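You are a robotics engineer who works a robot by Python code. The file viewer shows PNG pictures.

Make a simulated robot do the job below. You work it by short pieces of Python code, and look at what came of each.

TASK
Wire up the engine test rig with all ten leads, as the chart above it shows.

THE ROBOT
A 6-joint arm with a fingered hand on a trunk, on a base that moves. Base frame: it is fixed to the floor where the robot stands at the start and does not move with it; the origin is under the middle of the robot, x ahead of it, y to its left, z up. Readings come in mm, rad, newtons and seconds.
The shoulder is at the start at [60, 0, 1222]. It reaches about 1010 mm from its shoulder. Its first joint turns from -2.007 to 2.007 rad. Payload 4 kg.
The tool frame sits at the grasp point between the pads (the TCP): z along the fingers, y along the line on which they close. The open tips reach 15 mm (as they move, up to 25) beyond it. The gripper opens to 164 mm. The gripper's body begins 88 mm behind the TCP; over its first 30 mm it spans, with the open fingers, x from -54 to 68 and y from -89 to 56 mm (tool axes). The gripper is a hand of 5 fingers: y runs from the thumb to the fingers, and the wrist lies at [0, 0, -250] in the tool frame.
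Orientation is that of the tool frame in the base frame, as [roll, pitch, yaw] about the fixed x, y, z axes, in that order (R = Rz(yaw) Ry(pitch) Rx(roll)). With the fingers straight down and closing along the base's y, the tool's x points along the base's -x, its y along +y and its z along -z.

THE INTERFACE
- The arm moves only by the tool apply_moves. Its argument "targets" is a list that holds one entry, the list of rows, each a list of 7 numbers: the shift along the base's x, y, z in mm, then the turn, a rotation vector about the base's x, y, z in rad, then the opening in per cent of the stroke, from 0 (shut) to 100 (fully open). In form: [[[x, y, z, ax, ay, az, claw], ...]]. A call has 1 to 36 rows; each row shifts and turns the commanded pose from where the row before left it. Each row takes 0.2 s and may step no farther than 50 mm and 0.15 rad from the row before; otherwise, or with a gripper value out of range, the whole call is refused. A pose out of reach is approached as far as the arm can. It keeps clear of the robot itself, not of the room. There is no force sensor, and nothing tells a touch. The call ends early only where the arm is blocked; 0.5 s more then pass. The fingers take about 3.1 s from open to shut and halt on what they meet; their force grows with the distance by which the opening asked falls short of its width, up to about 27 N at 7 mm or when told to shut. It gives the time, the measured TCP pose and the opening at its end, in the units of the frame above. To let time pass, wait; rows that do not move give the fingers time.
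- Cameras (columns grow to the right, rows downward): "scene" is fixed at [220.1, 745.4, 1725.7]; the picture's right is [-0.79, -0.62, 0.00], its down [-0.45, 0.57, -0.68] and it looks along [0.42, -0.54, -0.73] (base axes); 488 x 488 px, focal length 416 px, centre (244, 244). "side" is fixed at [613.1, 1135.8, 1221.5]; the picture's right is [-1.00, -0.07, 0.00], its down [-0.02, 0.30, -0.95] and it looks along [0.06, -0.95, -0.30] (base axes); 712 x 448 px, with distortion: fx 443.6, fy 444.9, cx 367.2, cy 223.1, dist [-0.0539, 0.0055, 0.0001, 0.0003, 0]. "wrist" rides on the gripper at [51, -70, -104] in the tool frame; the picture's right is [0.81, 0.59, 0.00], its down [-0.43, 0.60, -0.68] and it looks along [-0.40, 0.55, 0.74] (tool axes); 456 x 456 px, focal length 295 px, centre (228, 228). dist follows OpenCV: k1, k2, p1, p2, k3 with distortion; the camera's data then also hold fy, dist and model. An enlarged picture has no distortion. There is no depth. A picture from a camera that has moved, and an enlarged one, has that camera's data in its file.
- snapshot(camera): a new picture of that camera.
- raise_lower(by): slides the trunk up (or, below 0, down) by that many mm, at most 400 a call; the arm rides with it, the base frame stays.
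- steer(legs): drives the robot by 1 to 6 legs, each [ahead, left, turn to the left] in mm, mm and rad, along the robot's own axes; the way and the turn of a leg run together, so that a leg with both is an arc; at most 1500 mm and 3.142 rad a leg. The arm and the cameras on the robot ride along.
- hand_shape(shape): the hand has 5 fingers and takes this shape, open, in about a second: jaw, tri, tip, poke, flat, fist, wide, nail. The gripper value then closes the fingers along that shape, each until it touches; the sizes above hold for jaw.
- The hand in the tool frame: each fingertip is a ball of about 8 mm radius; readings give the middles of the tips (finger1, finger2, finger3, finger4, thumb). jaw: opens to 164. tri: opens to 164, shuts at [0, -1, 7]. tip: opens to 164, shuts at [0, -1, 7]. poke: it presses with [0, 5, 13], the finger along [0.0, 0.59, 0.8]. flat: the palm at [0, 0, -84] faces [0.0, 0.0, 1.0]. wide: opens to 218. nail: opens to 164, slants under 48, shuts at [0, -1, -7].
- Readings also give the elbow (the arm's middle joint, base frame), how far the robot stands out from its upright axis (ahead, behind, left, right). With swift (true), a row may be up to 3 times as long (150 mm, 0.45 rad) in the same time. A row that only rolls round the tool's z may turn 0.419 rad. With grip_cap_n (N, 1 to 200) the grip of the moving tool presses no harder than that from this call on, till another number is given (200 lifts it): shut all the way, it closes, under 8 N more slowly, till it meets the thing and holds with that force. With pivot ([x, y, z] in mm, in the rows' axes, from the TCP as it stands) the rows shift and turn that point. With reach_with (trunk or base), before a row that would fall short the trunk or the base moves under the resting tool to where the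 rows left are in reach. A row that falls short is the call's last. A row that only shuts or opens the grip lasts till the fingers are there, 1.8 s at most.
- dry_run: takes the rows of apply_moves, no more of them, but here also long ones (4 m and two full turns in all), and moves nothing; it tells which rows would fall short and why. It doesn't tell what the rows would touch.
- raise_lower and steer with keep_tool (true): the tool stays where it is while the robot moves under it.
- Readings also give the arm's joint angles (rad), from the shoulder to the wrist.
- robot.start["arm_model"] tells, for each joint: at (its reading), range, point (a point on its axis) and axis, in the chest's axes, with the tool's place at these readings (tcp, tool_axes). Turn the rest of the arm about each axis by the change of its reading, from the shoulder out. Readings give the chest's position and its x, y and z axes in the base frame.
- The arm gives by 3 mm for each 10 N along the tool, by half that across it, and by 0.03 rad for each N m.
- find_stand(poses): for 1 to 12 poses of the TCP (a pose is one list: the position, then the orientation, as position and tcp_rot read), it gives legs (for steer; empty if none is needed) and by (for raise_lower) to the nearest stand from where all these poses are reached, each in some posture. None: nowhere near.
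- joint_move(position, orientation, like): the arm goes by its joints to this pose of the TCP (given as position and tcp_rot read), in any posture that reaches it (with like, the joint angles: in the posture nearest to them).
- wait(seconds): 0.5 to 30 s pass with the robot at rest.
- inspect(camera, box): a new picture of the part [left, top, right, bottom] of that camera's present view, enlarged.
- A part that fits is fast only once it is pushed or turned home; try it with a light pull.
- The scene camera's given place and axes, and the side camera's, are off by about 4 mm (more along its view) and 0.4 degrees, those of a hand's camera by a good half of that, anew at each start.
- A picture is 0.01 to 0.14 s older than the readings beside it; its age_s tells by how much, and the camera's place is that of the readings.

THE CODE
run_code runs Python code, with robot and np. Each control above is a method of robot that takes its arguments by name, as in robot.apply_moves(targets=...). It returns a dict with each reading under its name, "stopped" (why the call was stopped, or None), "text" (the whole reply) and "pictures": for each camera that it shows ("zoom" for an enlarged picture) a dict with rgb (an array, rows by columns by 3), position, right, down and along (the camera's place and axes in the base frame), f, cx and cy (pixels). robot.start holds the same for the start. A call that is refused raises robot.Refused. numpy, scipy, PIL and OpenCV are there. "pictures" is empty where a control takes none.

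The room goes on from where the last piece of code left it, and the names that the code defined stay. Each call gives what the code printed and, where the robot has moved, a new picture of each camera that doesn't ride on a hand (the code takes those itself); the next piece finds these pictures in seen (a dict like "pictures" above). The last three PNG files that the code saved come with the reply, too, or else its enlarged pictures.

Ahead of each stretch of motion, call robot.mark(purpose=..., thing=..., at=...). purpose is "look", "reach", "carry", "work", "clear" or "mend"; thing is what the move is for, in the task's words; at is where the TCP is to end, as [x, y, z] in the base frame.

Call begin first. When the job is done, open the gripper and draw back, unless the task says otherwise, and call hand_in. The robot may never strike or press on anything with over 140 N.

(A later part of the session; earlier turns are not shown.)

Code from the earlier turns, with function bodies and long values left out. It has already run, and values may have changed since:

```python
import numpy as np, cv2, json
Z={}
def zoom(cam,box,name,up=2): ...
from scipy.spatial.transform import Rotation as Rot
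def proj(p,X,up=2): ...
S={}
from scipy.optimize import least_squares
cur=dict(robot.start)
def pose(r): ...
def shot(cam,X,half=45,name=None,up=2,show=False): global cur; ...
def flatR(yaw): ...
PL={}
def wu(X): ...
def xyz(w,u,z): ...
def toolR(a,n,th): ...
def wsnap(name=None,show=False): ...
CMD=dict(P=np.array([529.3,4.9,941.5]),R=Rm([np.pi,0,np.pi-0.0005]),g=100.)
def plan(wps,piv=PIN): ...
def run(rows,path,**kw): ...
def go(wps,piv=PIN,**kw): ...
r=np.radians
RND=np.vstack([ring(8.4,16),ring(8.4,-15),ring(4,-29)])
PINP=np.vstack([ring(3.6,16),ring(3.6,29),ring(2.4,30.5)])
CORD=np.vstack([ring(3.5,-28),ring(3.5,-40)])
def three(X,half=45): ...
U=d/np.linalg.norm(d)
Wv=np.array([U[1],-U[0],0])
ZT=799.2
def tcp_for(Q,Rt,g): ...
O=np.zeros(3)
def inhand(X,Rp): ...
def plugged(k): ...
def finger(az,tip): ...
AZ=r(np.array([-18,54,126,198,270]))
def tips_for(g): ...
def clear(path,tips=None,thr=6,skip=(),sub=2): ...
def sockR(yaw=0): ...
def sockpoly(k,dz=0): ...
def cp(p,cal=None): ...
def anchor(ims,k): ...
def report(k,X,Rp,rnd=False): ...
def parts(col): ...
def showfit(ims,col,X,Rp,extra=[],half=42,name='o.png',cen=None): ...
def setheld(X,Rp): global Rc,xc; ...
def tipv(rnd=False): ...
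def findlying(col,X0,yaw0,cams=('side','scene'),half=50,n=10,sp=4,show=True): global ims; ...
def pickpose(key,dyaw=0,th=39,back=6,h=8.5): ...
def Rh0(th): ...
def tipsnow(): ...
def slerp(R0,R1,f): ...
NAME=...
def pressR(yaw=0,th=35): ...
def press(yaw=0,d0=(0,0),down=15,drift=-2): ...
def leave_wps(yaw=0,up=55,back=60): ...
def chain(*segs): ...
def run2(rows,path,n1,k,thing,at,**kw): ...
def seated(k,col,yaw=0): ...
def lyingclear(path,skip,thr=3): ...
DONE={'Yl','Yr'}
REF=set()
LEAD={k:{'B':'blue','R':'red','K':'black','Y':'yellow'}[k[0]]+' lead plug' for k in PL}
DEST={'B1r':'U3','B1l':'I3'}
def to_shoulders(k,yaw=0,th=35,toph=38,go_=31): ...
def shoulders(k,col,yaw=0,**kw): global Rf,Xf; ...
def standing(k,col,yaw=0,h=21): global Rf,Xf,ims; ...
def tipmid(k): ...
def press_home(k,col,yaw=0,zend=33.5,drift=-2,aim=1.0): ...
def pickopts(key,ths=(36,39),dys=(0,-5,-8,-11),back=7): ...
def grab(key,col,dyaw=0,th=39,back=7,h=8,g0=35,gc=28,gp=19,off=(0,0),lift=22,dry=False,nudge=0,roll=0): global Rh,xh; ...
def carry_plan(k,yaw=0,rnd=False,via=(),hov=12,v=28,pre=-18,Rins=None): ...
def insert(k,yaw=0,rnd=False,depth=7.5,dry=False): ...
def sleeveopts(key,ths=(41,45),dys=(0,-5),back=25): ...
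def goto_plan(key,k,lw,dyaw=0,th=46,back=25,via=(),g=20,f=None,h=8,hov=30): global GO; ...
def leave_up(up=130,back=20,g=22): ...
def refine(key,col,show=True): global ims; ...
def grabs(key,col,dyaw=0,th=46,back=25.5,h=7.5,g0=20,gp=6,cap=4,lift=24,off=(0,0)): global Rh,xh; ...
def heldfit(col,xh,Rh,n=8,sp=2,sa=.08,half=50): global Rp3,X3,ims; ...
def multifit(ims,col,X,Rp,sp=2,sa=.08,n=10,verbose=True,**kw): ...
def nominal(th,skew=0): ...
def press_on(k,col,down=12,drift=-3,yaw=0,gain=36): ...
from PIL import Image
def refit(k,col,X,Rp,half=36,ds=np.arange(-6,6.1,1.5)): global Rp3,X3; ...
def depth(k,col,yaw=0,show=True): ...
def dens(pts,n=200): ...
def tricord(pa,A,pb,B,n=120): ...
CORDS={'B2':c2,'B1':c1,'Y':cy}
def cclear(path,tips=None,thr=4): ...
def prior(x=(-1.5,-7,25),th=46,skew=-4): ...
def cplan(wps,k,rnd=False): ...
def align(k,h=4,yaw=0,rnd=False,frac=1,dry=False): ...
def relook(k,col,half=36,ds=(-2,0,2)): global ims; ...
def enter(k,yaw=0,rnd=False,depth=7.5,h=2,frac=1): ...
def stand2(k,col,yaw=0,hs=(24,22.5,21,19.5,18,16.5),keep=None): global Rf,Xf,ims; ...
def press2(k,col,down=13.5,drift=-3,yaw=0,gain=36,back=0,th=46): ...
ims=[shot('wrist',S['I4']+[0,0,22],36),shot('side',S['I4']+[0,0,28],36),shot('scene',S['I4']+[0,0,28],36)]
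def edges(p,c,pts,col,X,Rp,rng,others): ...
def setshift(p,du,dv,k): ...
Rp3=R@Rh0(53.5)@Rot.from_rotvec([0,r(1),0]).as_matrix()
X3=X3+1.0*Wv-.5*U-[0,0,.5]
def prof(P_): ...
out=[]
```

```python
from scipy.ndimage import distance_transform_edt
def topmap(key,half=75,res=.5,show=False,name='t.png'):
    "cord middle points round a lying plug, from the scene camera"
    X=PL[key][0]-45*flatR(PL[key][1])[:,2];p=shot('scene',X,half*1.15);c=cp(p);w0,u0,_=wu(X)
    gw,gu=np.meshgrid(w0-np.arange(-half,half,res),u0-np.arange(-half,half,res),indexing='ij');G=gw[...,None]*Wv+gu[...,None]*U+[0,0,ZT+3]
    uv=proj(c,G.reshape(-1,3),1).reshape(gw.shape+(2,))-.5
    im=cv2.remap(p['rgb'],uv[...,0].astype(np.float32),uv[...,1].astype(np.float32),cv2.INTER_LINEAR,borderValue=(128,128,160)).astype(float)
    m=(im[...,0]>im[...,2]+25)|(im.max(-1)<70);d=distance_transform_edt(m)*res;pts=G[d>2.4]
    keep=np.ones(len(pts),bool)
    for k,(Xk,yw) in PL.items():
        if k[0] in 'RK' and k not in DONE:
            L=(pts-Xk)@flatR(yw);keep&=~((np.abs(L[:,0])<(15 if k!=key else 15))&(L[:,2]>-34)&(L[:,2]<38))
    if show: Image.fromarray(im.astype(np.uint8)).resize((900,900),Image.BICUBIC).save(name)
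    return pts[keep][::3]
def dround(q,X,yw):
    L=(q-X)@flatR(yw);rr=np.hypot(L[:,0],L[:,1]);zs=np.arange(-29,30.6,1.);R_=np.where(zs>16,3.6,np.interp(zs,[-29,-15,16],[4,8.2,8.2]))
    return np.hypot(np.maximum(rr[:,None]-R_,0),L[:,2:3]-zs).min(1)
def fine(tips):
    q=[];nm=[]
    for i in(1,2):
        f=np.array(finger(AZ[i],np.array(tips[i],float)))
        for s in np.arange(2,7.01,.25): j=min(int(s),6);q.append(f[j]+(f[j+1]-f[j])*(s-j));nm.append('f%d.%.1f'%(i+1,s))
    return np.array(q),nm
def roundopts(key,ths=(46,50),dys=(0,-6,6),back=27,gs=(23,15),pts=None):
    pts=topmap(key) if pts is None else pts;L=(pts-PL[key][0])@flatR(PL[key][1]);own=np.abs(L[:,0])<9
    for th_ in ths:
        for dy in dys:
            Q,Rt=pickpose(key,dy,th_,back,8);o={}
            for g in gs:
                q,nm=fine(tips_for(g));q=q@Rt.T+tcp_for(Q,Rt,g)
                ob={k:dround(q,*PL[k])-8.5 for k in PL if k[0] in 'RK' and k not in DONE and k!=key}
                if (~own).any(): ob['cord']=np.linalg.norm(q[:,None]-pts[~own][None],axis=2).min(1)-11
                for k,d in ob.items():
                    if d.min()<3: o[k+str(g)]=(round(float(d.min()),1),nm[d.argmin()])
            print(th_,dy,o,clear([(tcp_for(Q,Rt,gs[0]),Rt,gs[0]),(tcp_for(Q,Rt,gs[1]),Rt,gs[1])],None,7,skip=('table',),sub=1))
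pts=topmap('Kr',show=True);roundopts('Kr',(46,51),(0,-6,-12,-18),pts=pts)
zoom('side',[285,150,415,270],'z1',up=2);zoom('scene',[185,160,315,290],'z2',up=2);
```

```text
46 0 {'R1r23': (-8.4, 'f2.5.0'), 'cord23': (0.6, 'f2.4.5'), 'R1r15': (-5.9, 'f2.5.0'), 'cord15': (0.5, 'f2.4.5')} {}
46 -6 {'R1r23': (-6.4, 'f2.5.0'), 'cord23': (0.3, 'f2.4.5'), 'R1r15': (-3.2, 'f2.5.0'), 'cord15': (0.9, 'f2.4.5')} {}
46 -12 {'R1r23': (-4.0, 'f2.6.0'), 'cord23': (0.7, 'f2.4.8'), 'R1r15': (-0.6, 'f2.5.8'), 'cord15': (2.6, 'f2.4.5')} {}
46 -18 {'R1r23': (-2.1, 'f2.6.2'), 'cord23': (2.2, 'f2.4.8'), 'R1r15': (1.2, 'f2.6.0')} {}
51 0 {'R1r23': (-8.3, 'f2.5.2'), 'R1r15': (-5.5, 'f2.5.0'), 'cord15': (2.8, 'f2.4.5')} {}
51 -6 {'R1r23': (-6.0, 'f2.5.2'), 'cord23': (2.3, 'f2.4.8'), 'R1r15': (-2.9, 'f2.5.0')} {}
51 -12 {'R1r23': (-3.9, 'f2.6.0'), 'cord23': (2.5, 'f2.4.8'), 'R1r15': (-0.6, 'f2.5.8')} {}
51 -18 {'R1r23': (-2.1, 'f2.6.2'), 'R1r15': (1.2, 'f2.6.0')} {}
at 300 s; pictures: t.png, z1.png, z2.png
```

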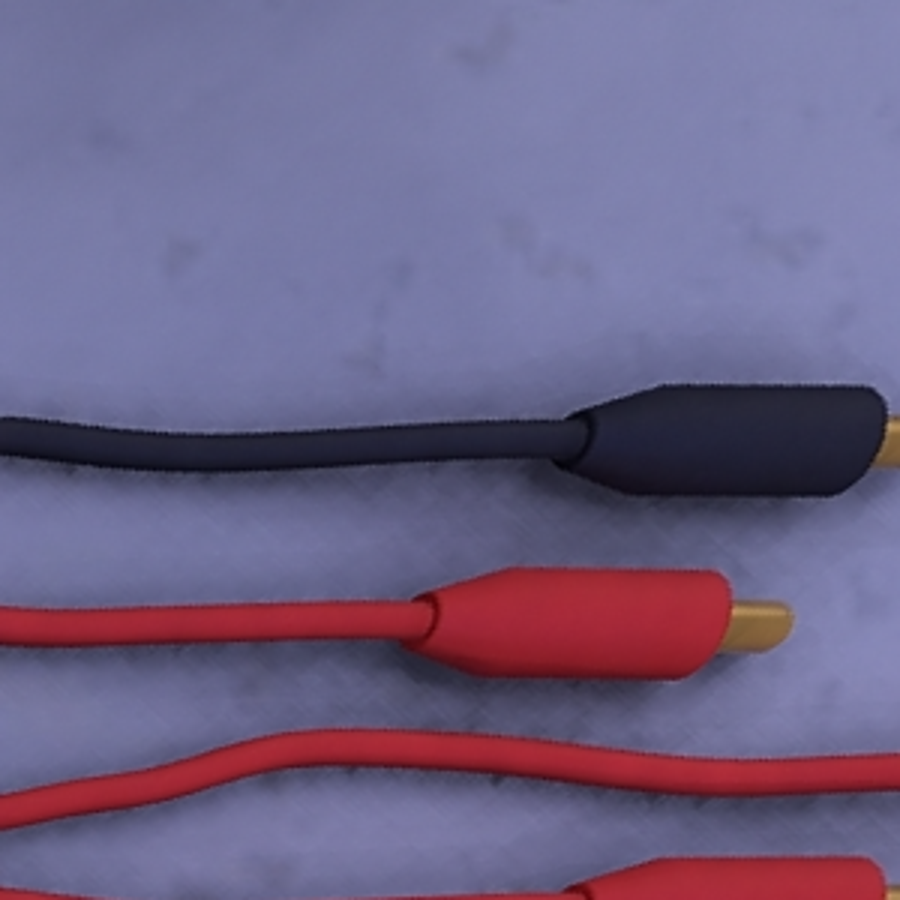

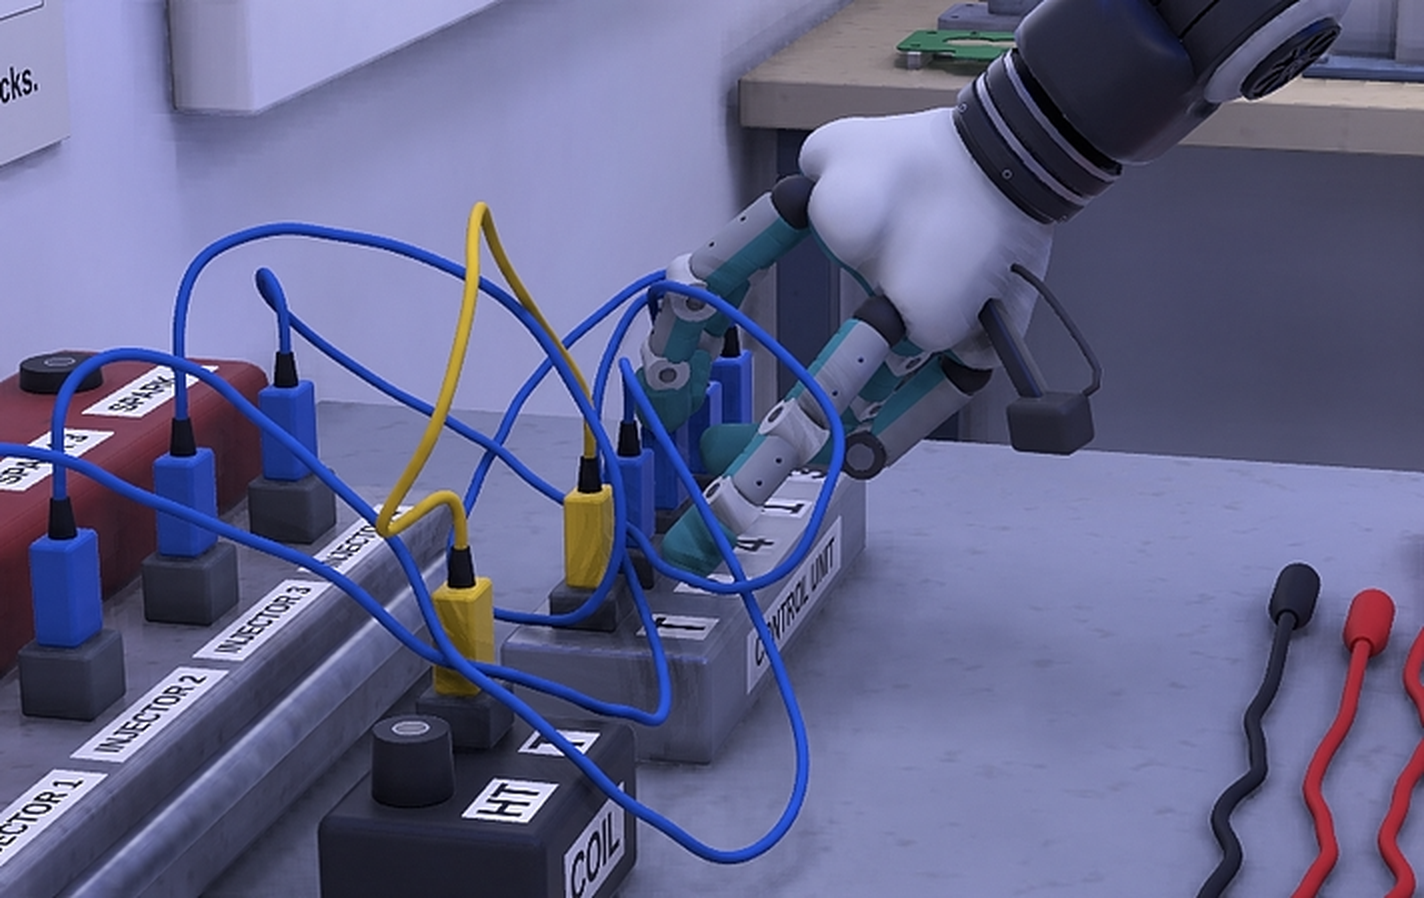

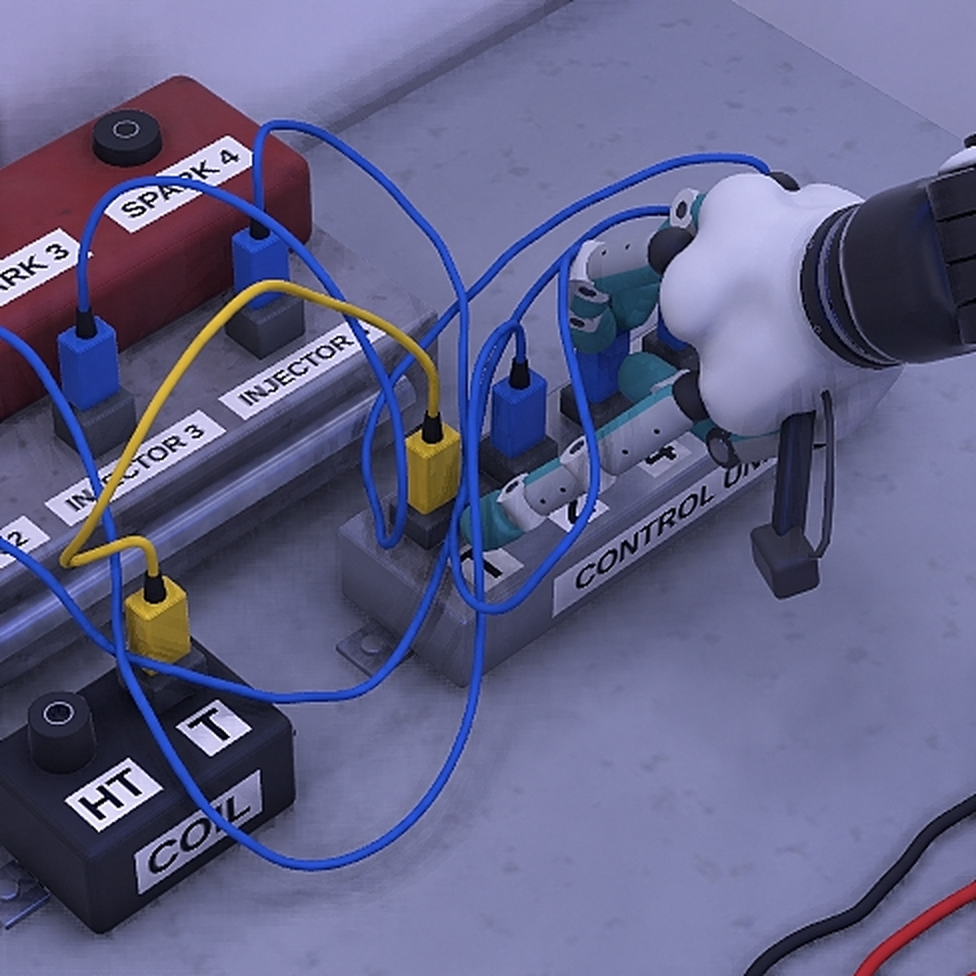

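```python
PLOFF={}
def pickpose(key,dyaw=0,th=39,back=6,h=8.5):
    X,yaw=PL[key];Rg=flatR(yaw+r(dyaw));Rt=toolR(Rg[:,2],Rg[:,1],r(th));Q=X-flatR(yaw)[:,2]*back+PLOFF.get(key,0);Q[2]=ZT+h;return Q,Rt
PLOFF['Kr']=3*Wv;roundopts('Kr',(48,),(-8,-10),pts=pts,gs=(22,15));DEST['Kr']='HT';DEST['Kl']='M'
for k,c in(('z1','side'),('z2','scene')): Z[k]['cam']=c
CORDS['B3']=tricord(Z['z1'],[(660,288),(700,294),(760,335),(820,395),(838,445),(822,520),(785,570),(730,587),(680,575),(640,540)],Z['z2'],[(580,250),(565,280),(567,335),(583,400),(594,460),(585,520),(550,575),(500,608),(465,592),(455,545)])
print([wu(x).round(0).tolist() for x in CORDS['B3'][::12]])
P0=CMD['P'].copy();lw=[(P0+[0,0,13],None,None,7),(P0+[0,0,19],None,20,6),(P0+[0,0,25]-20*Wv-4*U,None,24,12),(P0+[0,0,32]-40*Wv-35*U,None,24,18),(P0+[0,0,48]-70*Wv-75*U,None,24,26)]
path=goto_plan('Kr','U4',lw,dyaw=-9,th=48,back=27,g=22,via=[xyz(600,5,945)],f=[.4]);print(cclear(path))
```

```text
48 -8 {'R1r22': (-2.1, 'f2.5.0'), 'cord22': (2.7, 'f2.4.5'), 'R1r15': (0.7, 'f2.5.0')} {}
48 -10 {'R1r22': (-1.3, 'f2.5.8'), 'cord22': (3.0, 'f2.4.8'), 'R1r15': (1.6, 'f2.5.5')} {}
[[750.0, 95.0, 941.0], [731.0, 123.0, 948.0], [711.0, 139.0, 945.0], [695.0, 148.0, 937.0], [680.0, 156.0, 928.0], [669.0, 167.0, 917.0], [664.0, 179.0, 905.0], [667.0, 191.0, 890.0], [674.0, 202.0, 876.0], [691.0, 205.0, 868.0], [713.0, 197.0, 867.0], [723.0, 191.0, 872.0]]
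30 {} | pick {} {'R1r': (-5.5, 'f2.5', 0)} every row is in reach
{'B3/f1': (-8.3, 4), 'B3/f2': (-5.8, 2)}
at 300 s; pictures: scene, side
```

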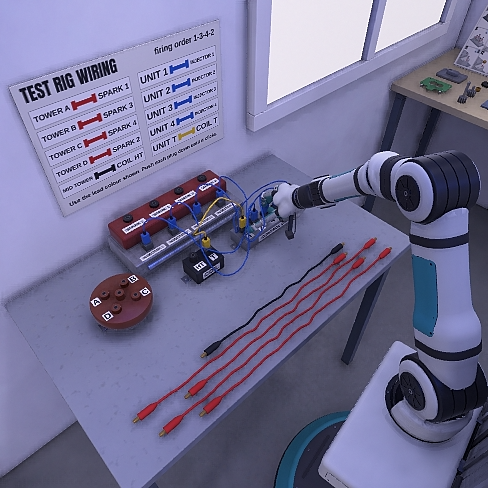

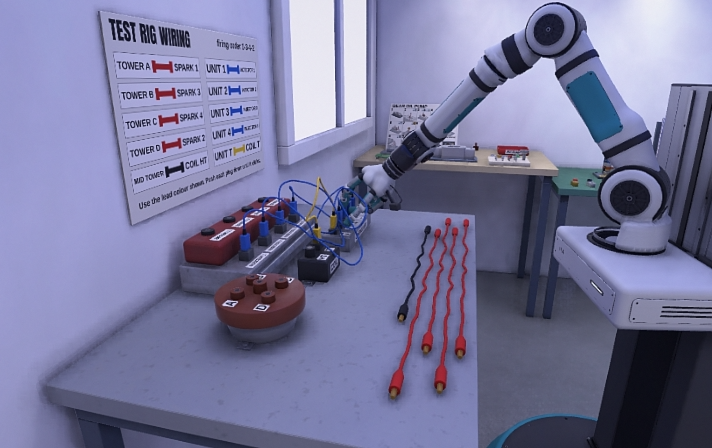

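```python
lw=[(P0+[0,0,13],None,None,7),(P0+[0,0,18],None,20,6),(P0+[0,0,21]-18*Wv-8*U,None,22,11),(P0+[0,0,26]-36*Wv-40*U,None,22,19),(P0+[0,0,46]-70*Wv-75*U,None,22,27)]
path=goto_plan('Kr','U4',lw,dyaw=-9,th=48,back=27,g=22,via=[xyz(600,5,945)],f=[.4]);print(cclear(path))
run2(*GO);refine('Kr','black');depth('U4','blue',show=False);
```

```text
28 {'rU4/f2.7': (7.3, 0)} | pick {} {'R1r': (-5.5, 'f2.5', 0)} every row is in reach
{'B3/f1': (-4.9, 3), 'B3/f2': (-6.7, 2)}
t 303.0 err [-2.  -0.2  0.7] [0.29, 0.08, -0.32] w 36.8
t 307.3 err [-2.3  0.1 -1. ] [-0.36, -0.06, -0.32] w 36.8
inliers 100 fit n [111] mad 0.12 X(wu) [525.9  -8.1 807.8] axis [-0.013, -1.0, 0.008]
  moved [ 0.5 -0.1  1. ] -99.8 roll 0.0
fit n [34, 70] mad 0.12 X(wu) [754.1  74.3 870. ] axis [-0.018, 0.012, -1.0]
U4 tip-socket (w,u,z) [ -0.3   0.4 -10.8] lean w,u deg [-1.   0.7] yaw 5.2
at 307 s; pictures: scene, side, o.png
```

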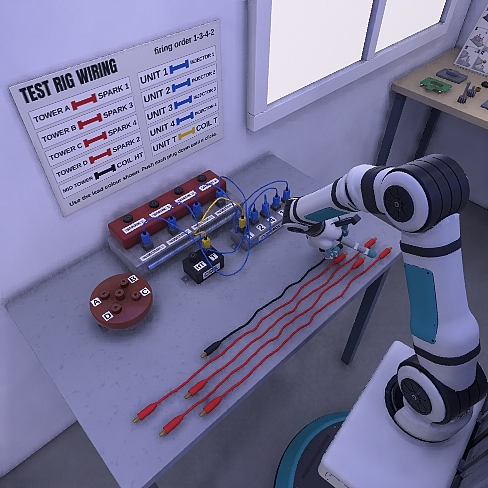

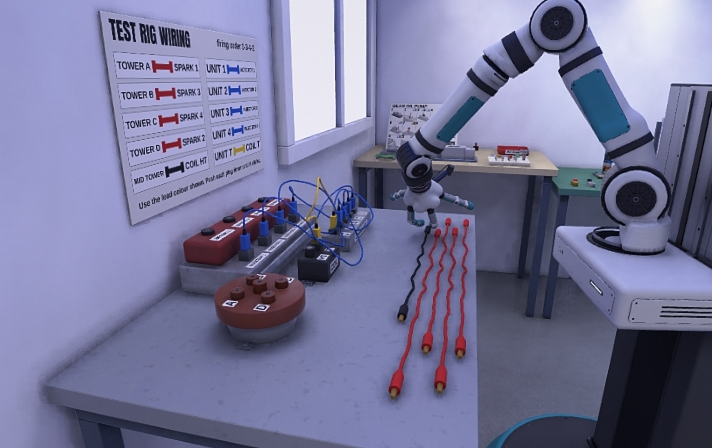

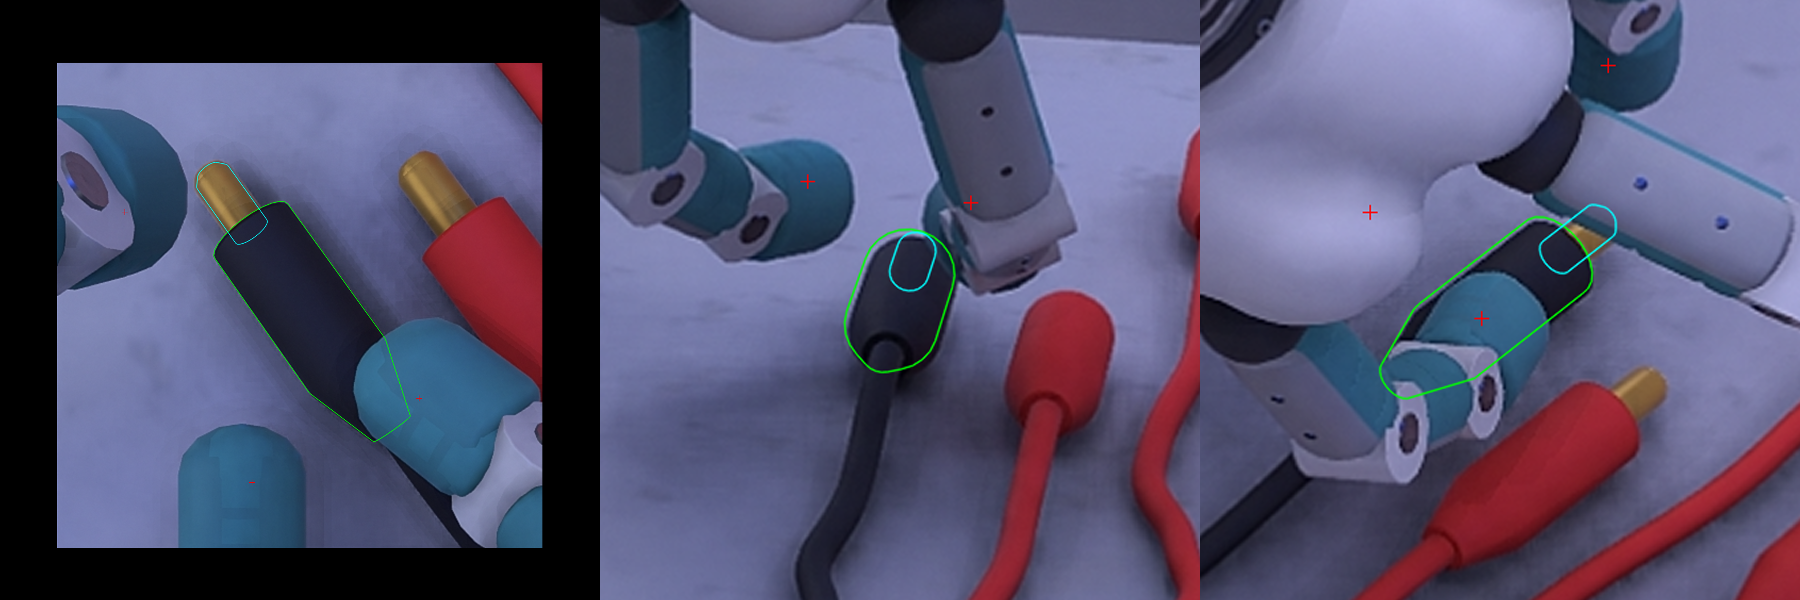

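```python
def pinchr(key,dyaw=0,th=48,back=27,h=8,g0=22,gc=15,gp=9,cap=10):
    Q,Rt=pickpose(key,dyaw,th,back,h);e=pose(cur)[0]-CMD['P'];Q=Q-[e[0],e[1],np.clip(e[2]-1,-2,1)*.5]
    wps=[(tcp_for(Q+[0,0,13],Rt,g0),Rt,g0,14),(tcp_for(Q+[0,0,1.5],Rt,g0),Rt,g0,6),(tcp_for(Q+[0,0,.3],Rt,g0-3),Rt,g0-3.5,6),(tcp_for(Q,Rt,gc+1),Rt,gc,6),(tcp_for(Q,Rt,gc),Rt,(gc+gp)/2,6),(None,None,gp,6),(None,None,gp,6)]
    rows,path=plan(wps,O);print('clear',clear(path,None,3,skip=('table',)))
    robot.mark(purpose='reach',thing=LEAD[key],at=path[-1][0].round(0).tolist());run(rows,path,grip_cap_n=cap);print(cur['fingertips'])
def roundheld(col,X,Rp,half=50):
    global ims,X3,Rp3
    P,R=pose(cur);ims=three(X,50);c=cp(ims[0]);ims[0]['shift']=2.0*c['down']
    X3,Rp3=multifit(ims,col,X,Rp,n=8,sp=1.5,sa=.06)
    showfit(ims,col,X3,Rp3,[(P+R@t,(255,0,0)) for t in np.array(cur['fingertips'])],half=half);return inhand(X3,Rp3)
pinchr('Kr',dyaw=-9);roundheld('black',PL['Kr'][0]+2*Wv,flatR(PL['Kr'][1]));
```

```text
clear {}
t 319.1 err [-2.3 -0.4  1.1] [-0.39, -0.17, -0.21] w 26.1
[[89.6, -29.5, 5.1], [11.3, 10.5, 3.8], [-10.9, 11.9, 4.0], [-88.6, -28.9, 5.1], [0.4, -11.7, 2.0]]
inliers 84 fit n [83, 4, 23] mad 0.19 X(wu) [528.   -9.2 810.3] axis [-0.075, -0.994, 0.084]
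in hand [-3.3 -4.5 25. ] theta 52.5 skew -5.7 width axis [0.99, -0.13, -0.01] tips in plug [[12.8, -6.5, -26.2], [-9.4, -7.5, -24.9], [4.9, -22.2, -8.6]]
at 321 s; pictures: scene, side, o.png
```

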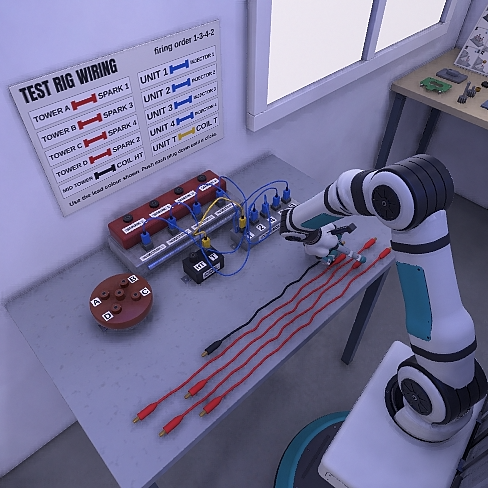

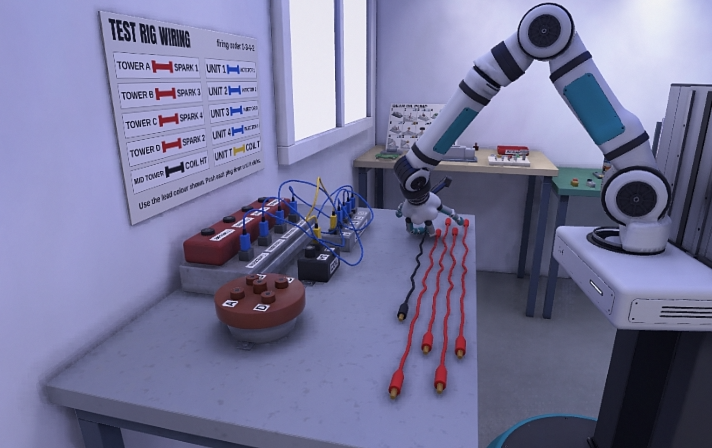

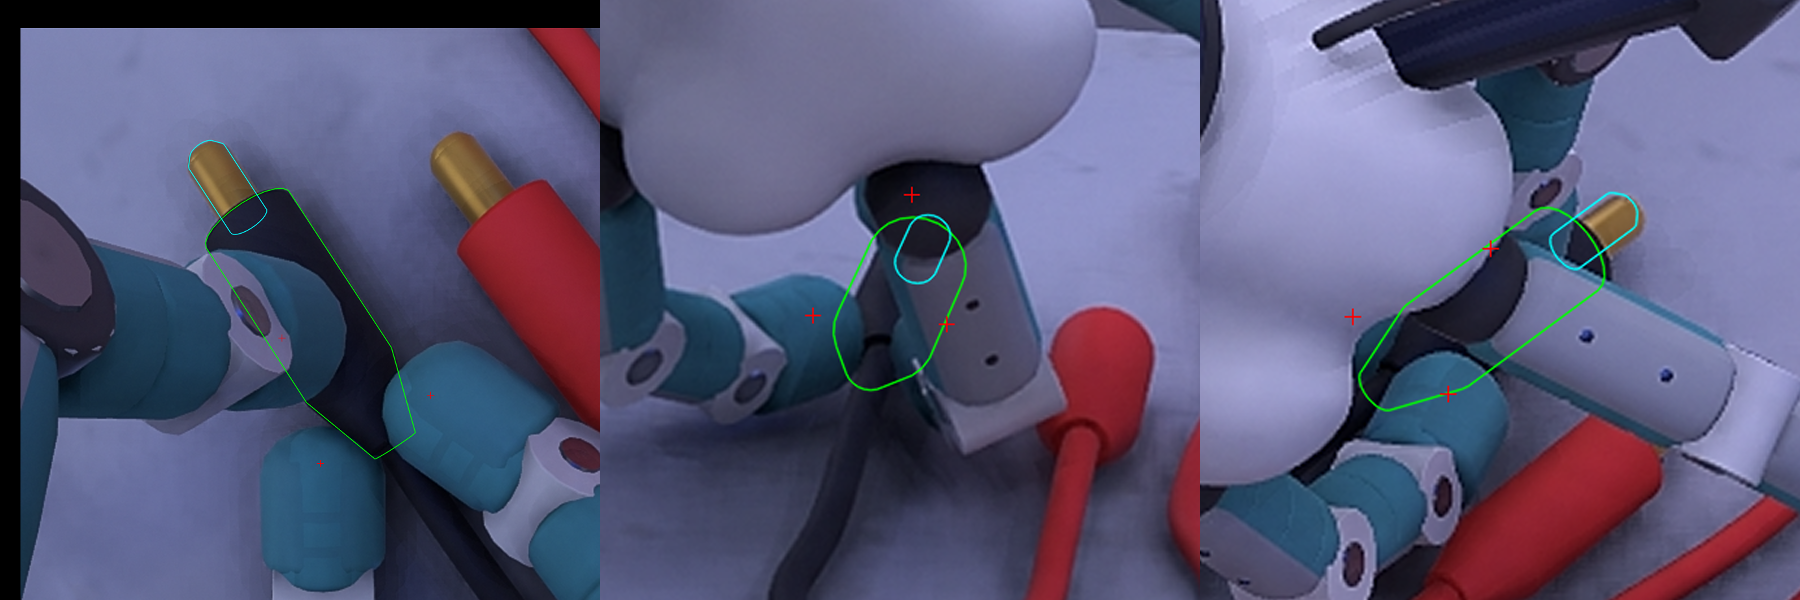

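```python
def fitr(ims,col,X,Rp,rngs=(3,2,1.2,1.2),mid=None,wm=.6,tip=None):
    "round plug; mid: point between the fingertips, which lies near the axis; tip: (point, weight) for the pin's end in w,u"
    cs=[cp(p) for p in ims];X=np.array(X,float)
    for rng in rngs:
        E=[]
        for p,c in zip(ims,cs):
            e=[]
            for pts,cc,oth in parts(col): e+=edges(p,c,pts,cc,X,Rp,rng,oth)
            E.append([np.array(z) for z in zip(*e)] if len(e)>3 else None)
        def res(x):
            R2=Rot.from_rotvec(x[3:]).as_matrix()@Rp;o=[]
            for c,e in zip(cs,E):
                if e is not None: o.append(((proj(c,e[0]@R2.T+X+x[:3],1)-e[2])*e[1]).sum(1)/e[3])
            o+=[x[:3]*.03,x[3:],[100*x[3:]@Rp[:,2]]]
            if mid is not None: o.append(np.tile((R2.T@(mid-X-x[:3]))[:2]*wm*.2,12))
            return np.concatenate(o)
        s=least_squares(res,np.zeros(6),loss='cauchy',f_scale=max(.3,rng/5));X=X+s.x[:3];Rp=Rot.from_rotvec(s.x[3:]).as_matrix()@Rp
    sc=[sum(len(edges(p,c,pts,cc,X,Rp,.5,oth)) for pts,cc,oth in parts(col)) for p,c in zip(ims,cs)]
    return X,Rp,sc
def tmid():
    P,R=pose(cur);return P+R@np.array(cur['fingertips'])[1:3].mean(0)
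def heldr(col,th=50,skew=0,back=27,k=None,n=10,half=45,new=True,sa=.08):
    global ims,X3,Rp3
    P,R=pose(cur);m=tmid();R0=R@Rh0(th)@Rot.from_rotvec([0,r(skew),0]).as_matrix();X0=m+back*R0[:,2];cen=X0 if k is None else (X0+S[k])/2+[0,0,3]
    if new:
        ims=three(cen,52)
        if k: anchor(ims,k)
        if 'shift' not in ims[0]: ims[0]['shift']=2.0*cp(ims[0])['down']
    rs=np.random.RandomState(1);best=None
    for i in range(n):
        R1=Rot.from_rotvec(rs.randn(3)*sa*(i>0)).as_matrix()@R0;X1=m+(back+rs.randn()*1.5*(i>0))*R1[:,2]
        X1,R1,sc=fitr(ims,col,X1,R1,mid=m,rngs=(5,3,2,1.2,1.2) if i%2 else (3,2,1.2,1.2))
        if best is None or sum(sc)>best[0]: best=(sum(sc),X1,R1,sc)
    X3,Rp3=best[1:3];y=np.cross(Rp3[:,2],R[:,0]);y/=np.linalg.norm(y);Rp3=np.stack([np.cross(y,Rp3[:,2]),y,Rp3[:,2]],1);print(best[3],end=' ')
    showfit(ims,col,X3,Rp3,[(P+R@t,(255,0,0)) for t in np.array(cur['fingertips'])]+([sockpoly(k)] if k else []),half=half,cen=cen);x,Rh=inhand(X3,Rp3)
    if k: report(k,X3,Rp3,True)
    setheld(X3,Rp3);a=Rh[:,2];return np.degrees(np.arctan2(-a[1],a[2])),np.degrees(np.arcsin(a[0])),(X3-m)@Rp3[:,2]
def liftr(key,lift=26):
    robot.mark(purpose='carry',thing=LEAD[key]+' to '+NAME[DEST[key]],at=(S[DEST[key]]+[0,0,50]).round(0).tolist())
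    P0=CMD['P'].copy();go([(P0+[0,0,5],None,None,5),(P0+[0,0,lift],None,None,10.5)],O);print(cur['fingertips']);DONE.add(key)
liftr('Kr');HS=heldr('black',50,-6);print(HS)
```

```text
t 322.8 err [-1.4  1.9  0.6] [-0.39, -0.17, -0.21] w 26.1
[[89.6, -29.5, 5.1], [11.3, 10.5, 3.8], [-11.1, 12.0, 2.8], [-88.6, -28.9, 5.1], [0.4, -11.7, 2.0]]
[79, 3, 10] in hand [-2.2 -9.8 19.4] theta 53.9 skew -5.8 width axis [0.99, -0.08, 0.06] tips in plug [[10.9, -0.6, -26.8], [-11.6, -0.5, -26.4], [1.7, -15.1, -8.9]]
(np.float64(53.93975414029571), np.float64(-5.826194356633634), np.float64(26.5959278648976))
at 325 s; pictures: scene, side, o.png
```

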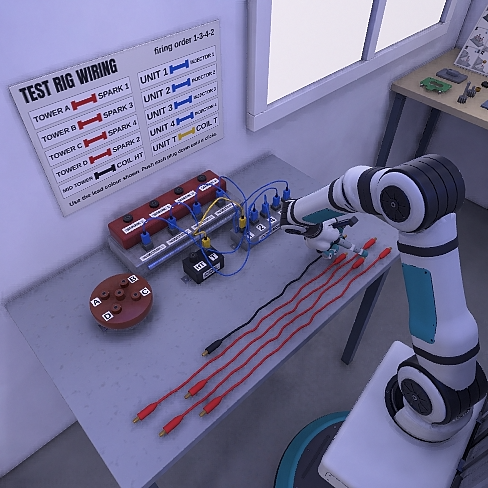

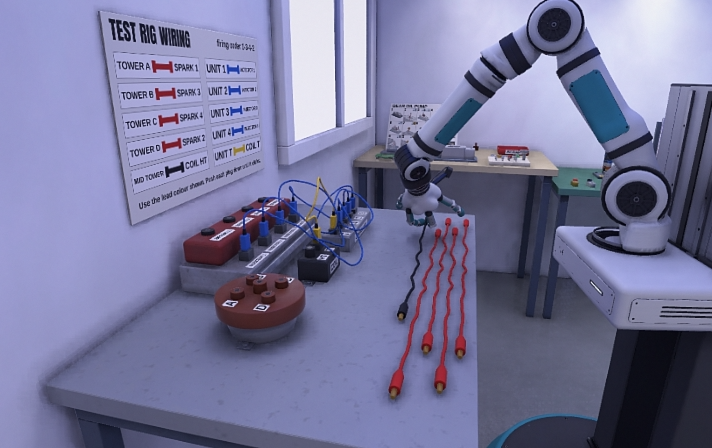

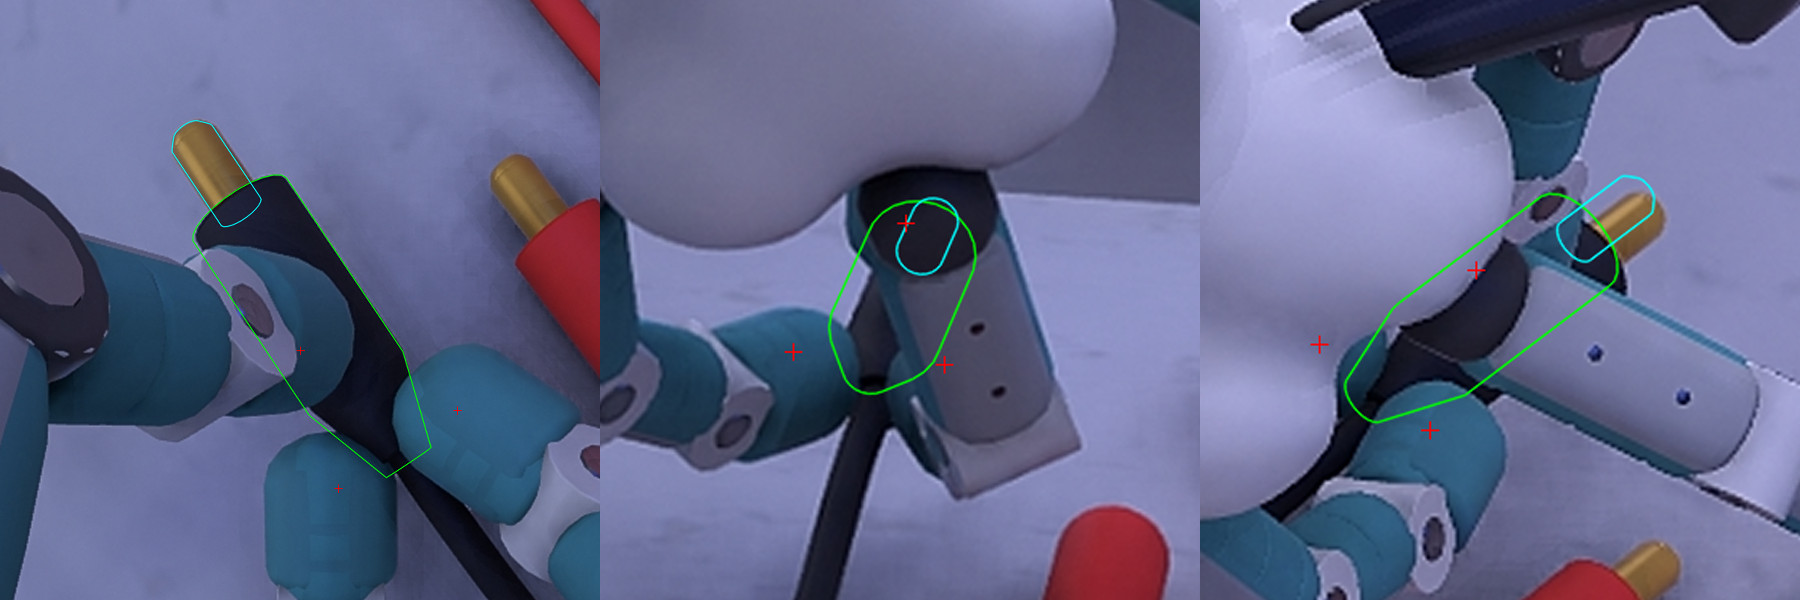

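```python
def priorr(th,skew,back=27):
    P,R=pose(cur);R0=R@Rh0(th)@Rot.from_rotvec([0,r(skew),0]).as_matrix();setheld(tmid()+back*R0[:,2],R0)
priorr(52,-5);Rins=sockR(r(0))@Rc.T;R0=CMD['R']
rows,path=cplan([(xyz(535,0,890),slerp(R0,Rins,.15),None,22),(xyz(580,130,930),slerp(R0,Rins,.6),None,26),(xyz(645,295,930),slerp(R0,Rins,.95),None,30),(xyz(715,364,900),Rins,None,22),(S['HT']+[0,0,14],Rins,None,13)],'HT',True)
```

```text
25 rows; path {} {'Y/f3': (-9.4, 24)} | home {}
would fall short: row 18, 19, 20, 21 (row 18: the arm can't take that pose from this posture; short by 6.0 mm and 0.017 rad; another posture of the arm reaches the last pose; with reach_with the robot looks for a place from which the rows are in reach)
fingertips at the last pose, as now bent (base frame): [[788.0, 327.0, 915.0], [799.0, 244.0, 941.0], [796.0, 222.0, 940.0], [761.0, 152.0, 900.0], [782.0, 237.0, 923.0]]
at 327 s; pictures: scene, side
```

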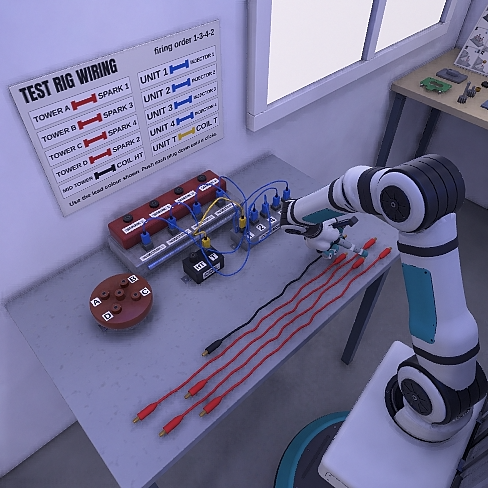

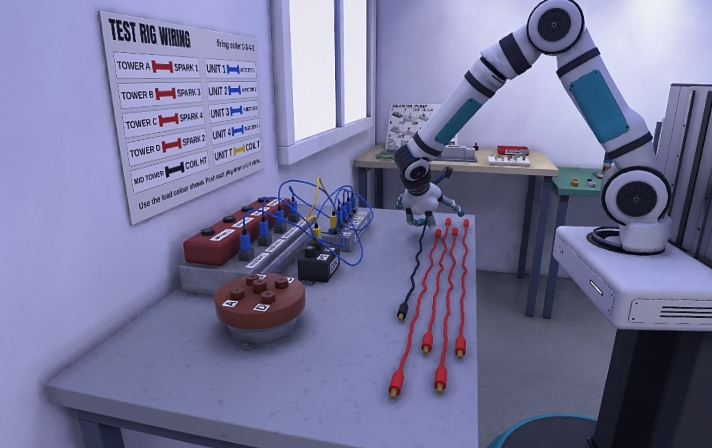

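```python
print(cur.keys());print(cur.get('joint_angles') or cur.get('joints'));am=robot.start['arm_model'];print(am)
def tryit(yaw,f3,f2=.6,z3=930,u3=295):
    Rins=sockR(r(yaw))@Rc.T
    rows,path=plan([(xyz(535,0,890),slerp(R0,Rins,.15),None,22),(xyz(580,130,930),slerp(R0,Rins,f2),None,26),(xyz(645,u3,z3),slerp(R0,Rins,f3),None,30),(xyz(715,364,900),Rins,None,22),(S['HT']+[0,0,14],Rins,None,13),(S['HT']+[0,0,-20],Rins,None,13)],tipv(True))
    print(yaw,f3,len(rows),robot.dry_run(targets=[rows[:36]])['text'].split('\n')[0][:110])
for yw,f3 in((0,.8),(-8,.9),(-15,.9),(8,.8),(15,.95)): tryit(yw,f3)
```

```text
dict_keys(['stopped', 'text', 't', 'position', 'tcp_rot', 'gripper_width', 'shape', 'fingertips', 'joint angles', 'elbow', "joints allow a turn about the tool's z of", 'trunk travel left (down, up)', 'robot x, y, heading', 'stands out', 'chest position', 'chest axes'])
None
{'at': [0.59865, 0.16668, 0.0, 1.92283, -0.00017, 1.05208, -2.16944], 'range': [[-1.95477, 1.95477], [-0.31416, 2.70526], [0.0, 0.0], [0.03491, 2.56563], [-2.86234, 2.86234], [-1.41372, 1.41372], [-3.00197, 3.00197]], 'point': [[59.0, 0.0, -99.6], [58.9, 0.0, 0.4], [73.4, -9.9, 104.8], [138.7, -54.7, 341.9], [247.5, -128.9, 311.6], [444.8, -263.4, 175.5], [444.9, -263.4, 105.5]], 'axis': [[0.0009, 0.0, -1.0], [0.5636, 0.8261, 0.0005], [0.0, 0.0, 0.0], [0.5636, 0.8261, 0.0005], [0.7178, -0.4894, -0.4952], [0.5635, 0.8261, 0.0004], [0.0008, -0.0001, -1.0]], 'slides': [False, False, False, False, False, False, False], 'tcp': [445.0, -263.4, -74.5], 'tool_axes': [[-1.0, 0.0, -0.0008], [0.0, 1.0, -0.0001], [0.0008, -0.0001, -1.0]]}
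0 0.8 28 would fall short: row 20, 21 (row 20: the arm can't take that pose from this posture; short by 8.0 mm and 0.03
-8 0.9 29 every row is in reach
-15 0.9 29 every row is in reach
8 0.8 28 every row is in reach
15 0.95 28 every row is in reach
at 331 s; pictures: scene, side
```

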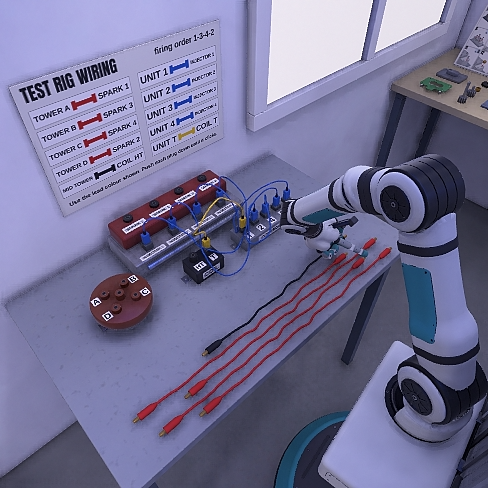

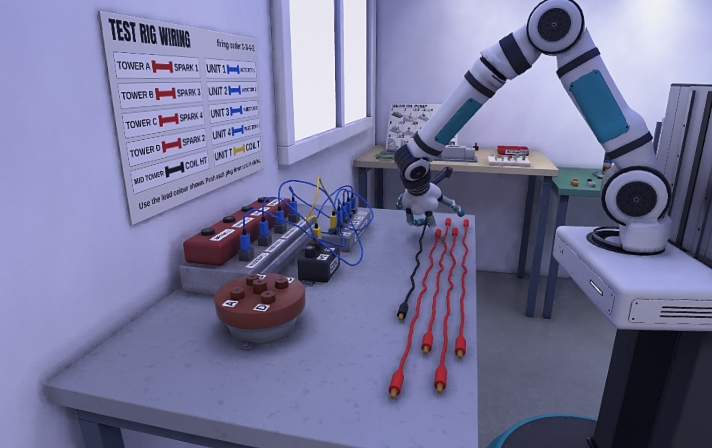

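```python
print(cur['joint angles'],cur['chest position'],cur['chest axes'])
def FK(q):
    Rr=np.array(am['tool_axes']).T;p=np.array(am['tcp'],float)
    for i in range(6,-1,-1):
        if i==2: continue
        Ri=Rot.from_rotvec(np.array(am['axis'][i])*(q[i]-am['at'][i])).as_matrix();o=np.array(am['point'][i]);p=o+Ri@(p-o);Rr=Ri@Rr
    C=np.array(cur['chest axes']).T;return np.array(cur['chest position'])+C@p,C@Rr
def qnow():
    q=list(cur['joint angles']);return np.array(q if len(q)==7 else q[:2]+[0]+q[2:],float)
P_,R_=FK(qnow());print(P_-pose(cur)[0],np.degrees(Rot.from_matrix(R_@pose(cur)[1].T).as_rotvec()))
def IKpath(path):
    q=qnow();out=[];ix=[0,1,3,4,5,6]
    for P,R,g in path:
        def f(x):
            qq=q.copy();qq[ix]=x;p,Rr=FK(qq);return np.r_[p-P,300*Rot.from_matrix(Rr@R.T).as_rotvec(),.5*(x-q[ix])]
        q=q.copy();q[ix]=least_squares(f,q[ix]).x;out.append(q[ix])
    return np.array(out)
for yw,f3 in((-15,.9),(-8,.9),(8,.8),(15,.95)):
    Rins=sockR(r(yw))@Rc.T
    rows,path=plan([(xyz(535,0,890),slerp(R0,Rins,.15),None,22),(xyz(580,130,930),slerp(R0,Rins,.6),None,26),(xyz(645,295,930),slerp(R0,Rins,f3),None,30),(xyz(715,364,900),Rins,None,22),(S['HT']+[0,0,14],Rins,None,13),(S['HT']+[0,0,-15],Rins,None,15)],tipv(True))
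    Q_=IKpath(path);print(yw,np.degrees(Q_[::2,3:]).round(0).astype(int).tolist(),clear(path,cur['fingertips'],8),cclear(path,cur['fingertips']))
```

```text
[0.391, 0.422, 0.0, 2.025, -0.991, 0.93, -0.913] [84.5, 268.8, 1016.3] [[1.0, -0.0016, -0.0013], [0.0016, 1.0, -0.0001], [0.0013, 0.0001, 1.0]]
[-1.7 -0.3  0.3] [ 0.1 -0.1 -0. ]
-15 [[-51, 53, -54], [-40, 53, -54], [-30, 51, -50], [-22, 47, -44], [-14, 42, -38], [-8, 36, -31], [-8, 28, -15], [-19, 19, 11], [-54, 15, 62], [-77, 16, 91], [-93, 19, 114], [-100, 21, 123], [-101, 20, 124], [-107, 20, 130]] {} {'Y/f3': (-5.7, 25)}
-8 [[-50, 53, -54], [-39, 53, -56], [-29, 51, -53], [-19, 48, -49], [-10, 43, -45], [-2, 37, -41], [2, 29, -30], [0, 19, -13], [-30, 9, 31], [-74, 8, 82], [-106, 12, 120], [-115, 14, 131], [-118, 13, 134], [-125, 14, 141]] {} {'Y/f3': (-7.7, 25)}
8 [[-50, 53, -56], [-38, 53, -60], [-24, 52, -60], [-11, 49, -60], [2, 45, -60], [11, 40, -57], [15, 34, -51], [19, 27, -44], [27, 18, -43], [58, 9, -65], [139, 9, -138], [138, 10, -137], [137, 10, -136], [148, 13, -148]] {} {'Y/f3': (-10.0, 24)}
15 [[-50, 53, -56], [-37, 54, -61], [-23, 52, -63], [-9, 50, -65], [4, 47, -66], [18, 42, -67], [33, 34, -69], [56, 25, -78], [80, 20, -93], [94, 17, -104], [111, 15, -117], [111, 15, -117], [111, 16, -117], [122, 18, -129]] {} {'Y/f3': (-10.1, 23)}
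at 331 s; pictures: none, as the robot has not moved
```

```python
Rins=sockR(r(-16))@Rc.T
rows,path=cplan([(xyz(535,0,890),slerp(R0,Rins,.15),None,22),(xyz(580,130,930),slerp(R0,Rins,.6),None,26),(xyz(645,300,930),slerp(R0,Rins,.92),None,30),(xyz(715,368,900),Rins,None,22),(S['HT']+[0,0,14],Rins,None,13)],'HT',True)
run(rows,path);print(cur['fingertips']);HS=heldr('black',52,-5,k='HT');print(HS)
```

```text
27 rows; path {} {'Y/f3': (-5.5, 26)} | home {}
every row is in reach
t 339.6 err [-2.9  1.8  0. ] [0.33, 0.22, -0.18] w 14.5
[[113.1, -36.5, -10.6], [8.7, 12.9, 6.8], [-8.8, 13.4, 6.3], [-113.3, -37.2, -10.3], [-0.1, -16.3, 6.5]]
wrist [ 0.1 -1.3] 0.22; side [-0.1  0.1] 0.2; scene no socket; 
[16, 8, 0] in hand [-6.8 -6.6 30. ] theta 40.0 skew -12.1 width axis [0.98, -0.13, 0.16] tips in plug [[8.8, 0.0, -32.8], [-8.5, 0.1, -29.9], [4.1, -22.5, -12.8]]
tip-socket (w,u,z) [ 10.5 -12.7   9.5] lean w,u deg [  9.2 -10.1] 
(np.float64(40.04522748944819), np.float64(-12.069346850833085), np.float64(31.34954023437942))
at 340 s; pictures: scene, side, o.png
```

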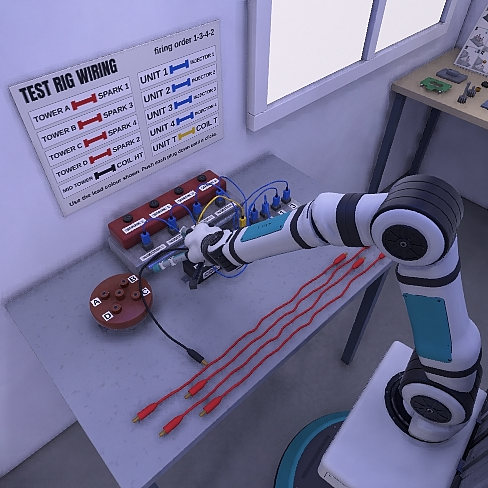

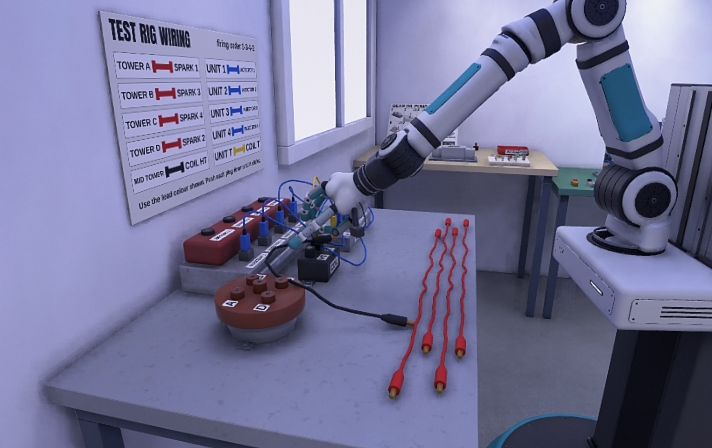

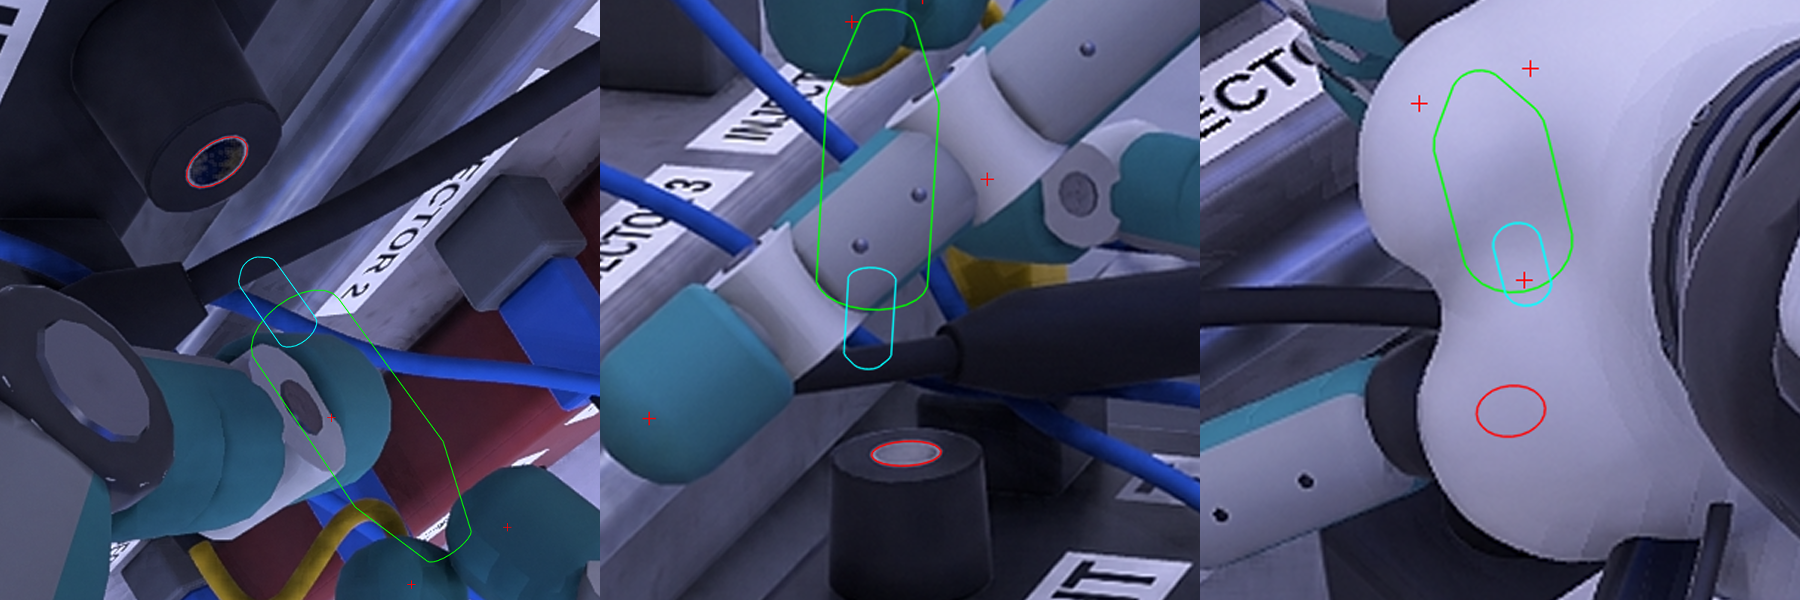

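```python
zoom('side',[240,165,430,345],'z1',up=2);zoom('scene',[110,200,280,385],'z2',up=2);wsnap('z3',True);
```

```text
at 340 s; pictures: z1.png, z2.png, z3.png
```

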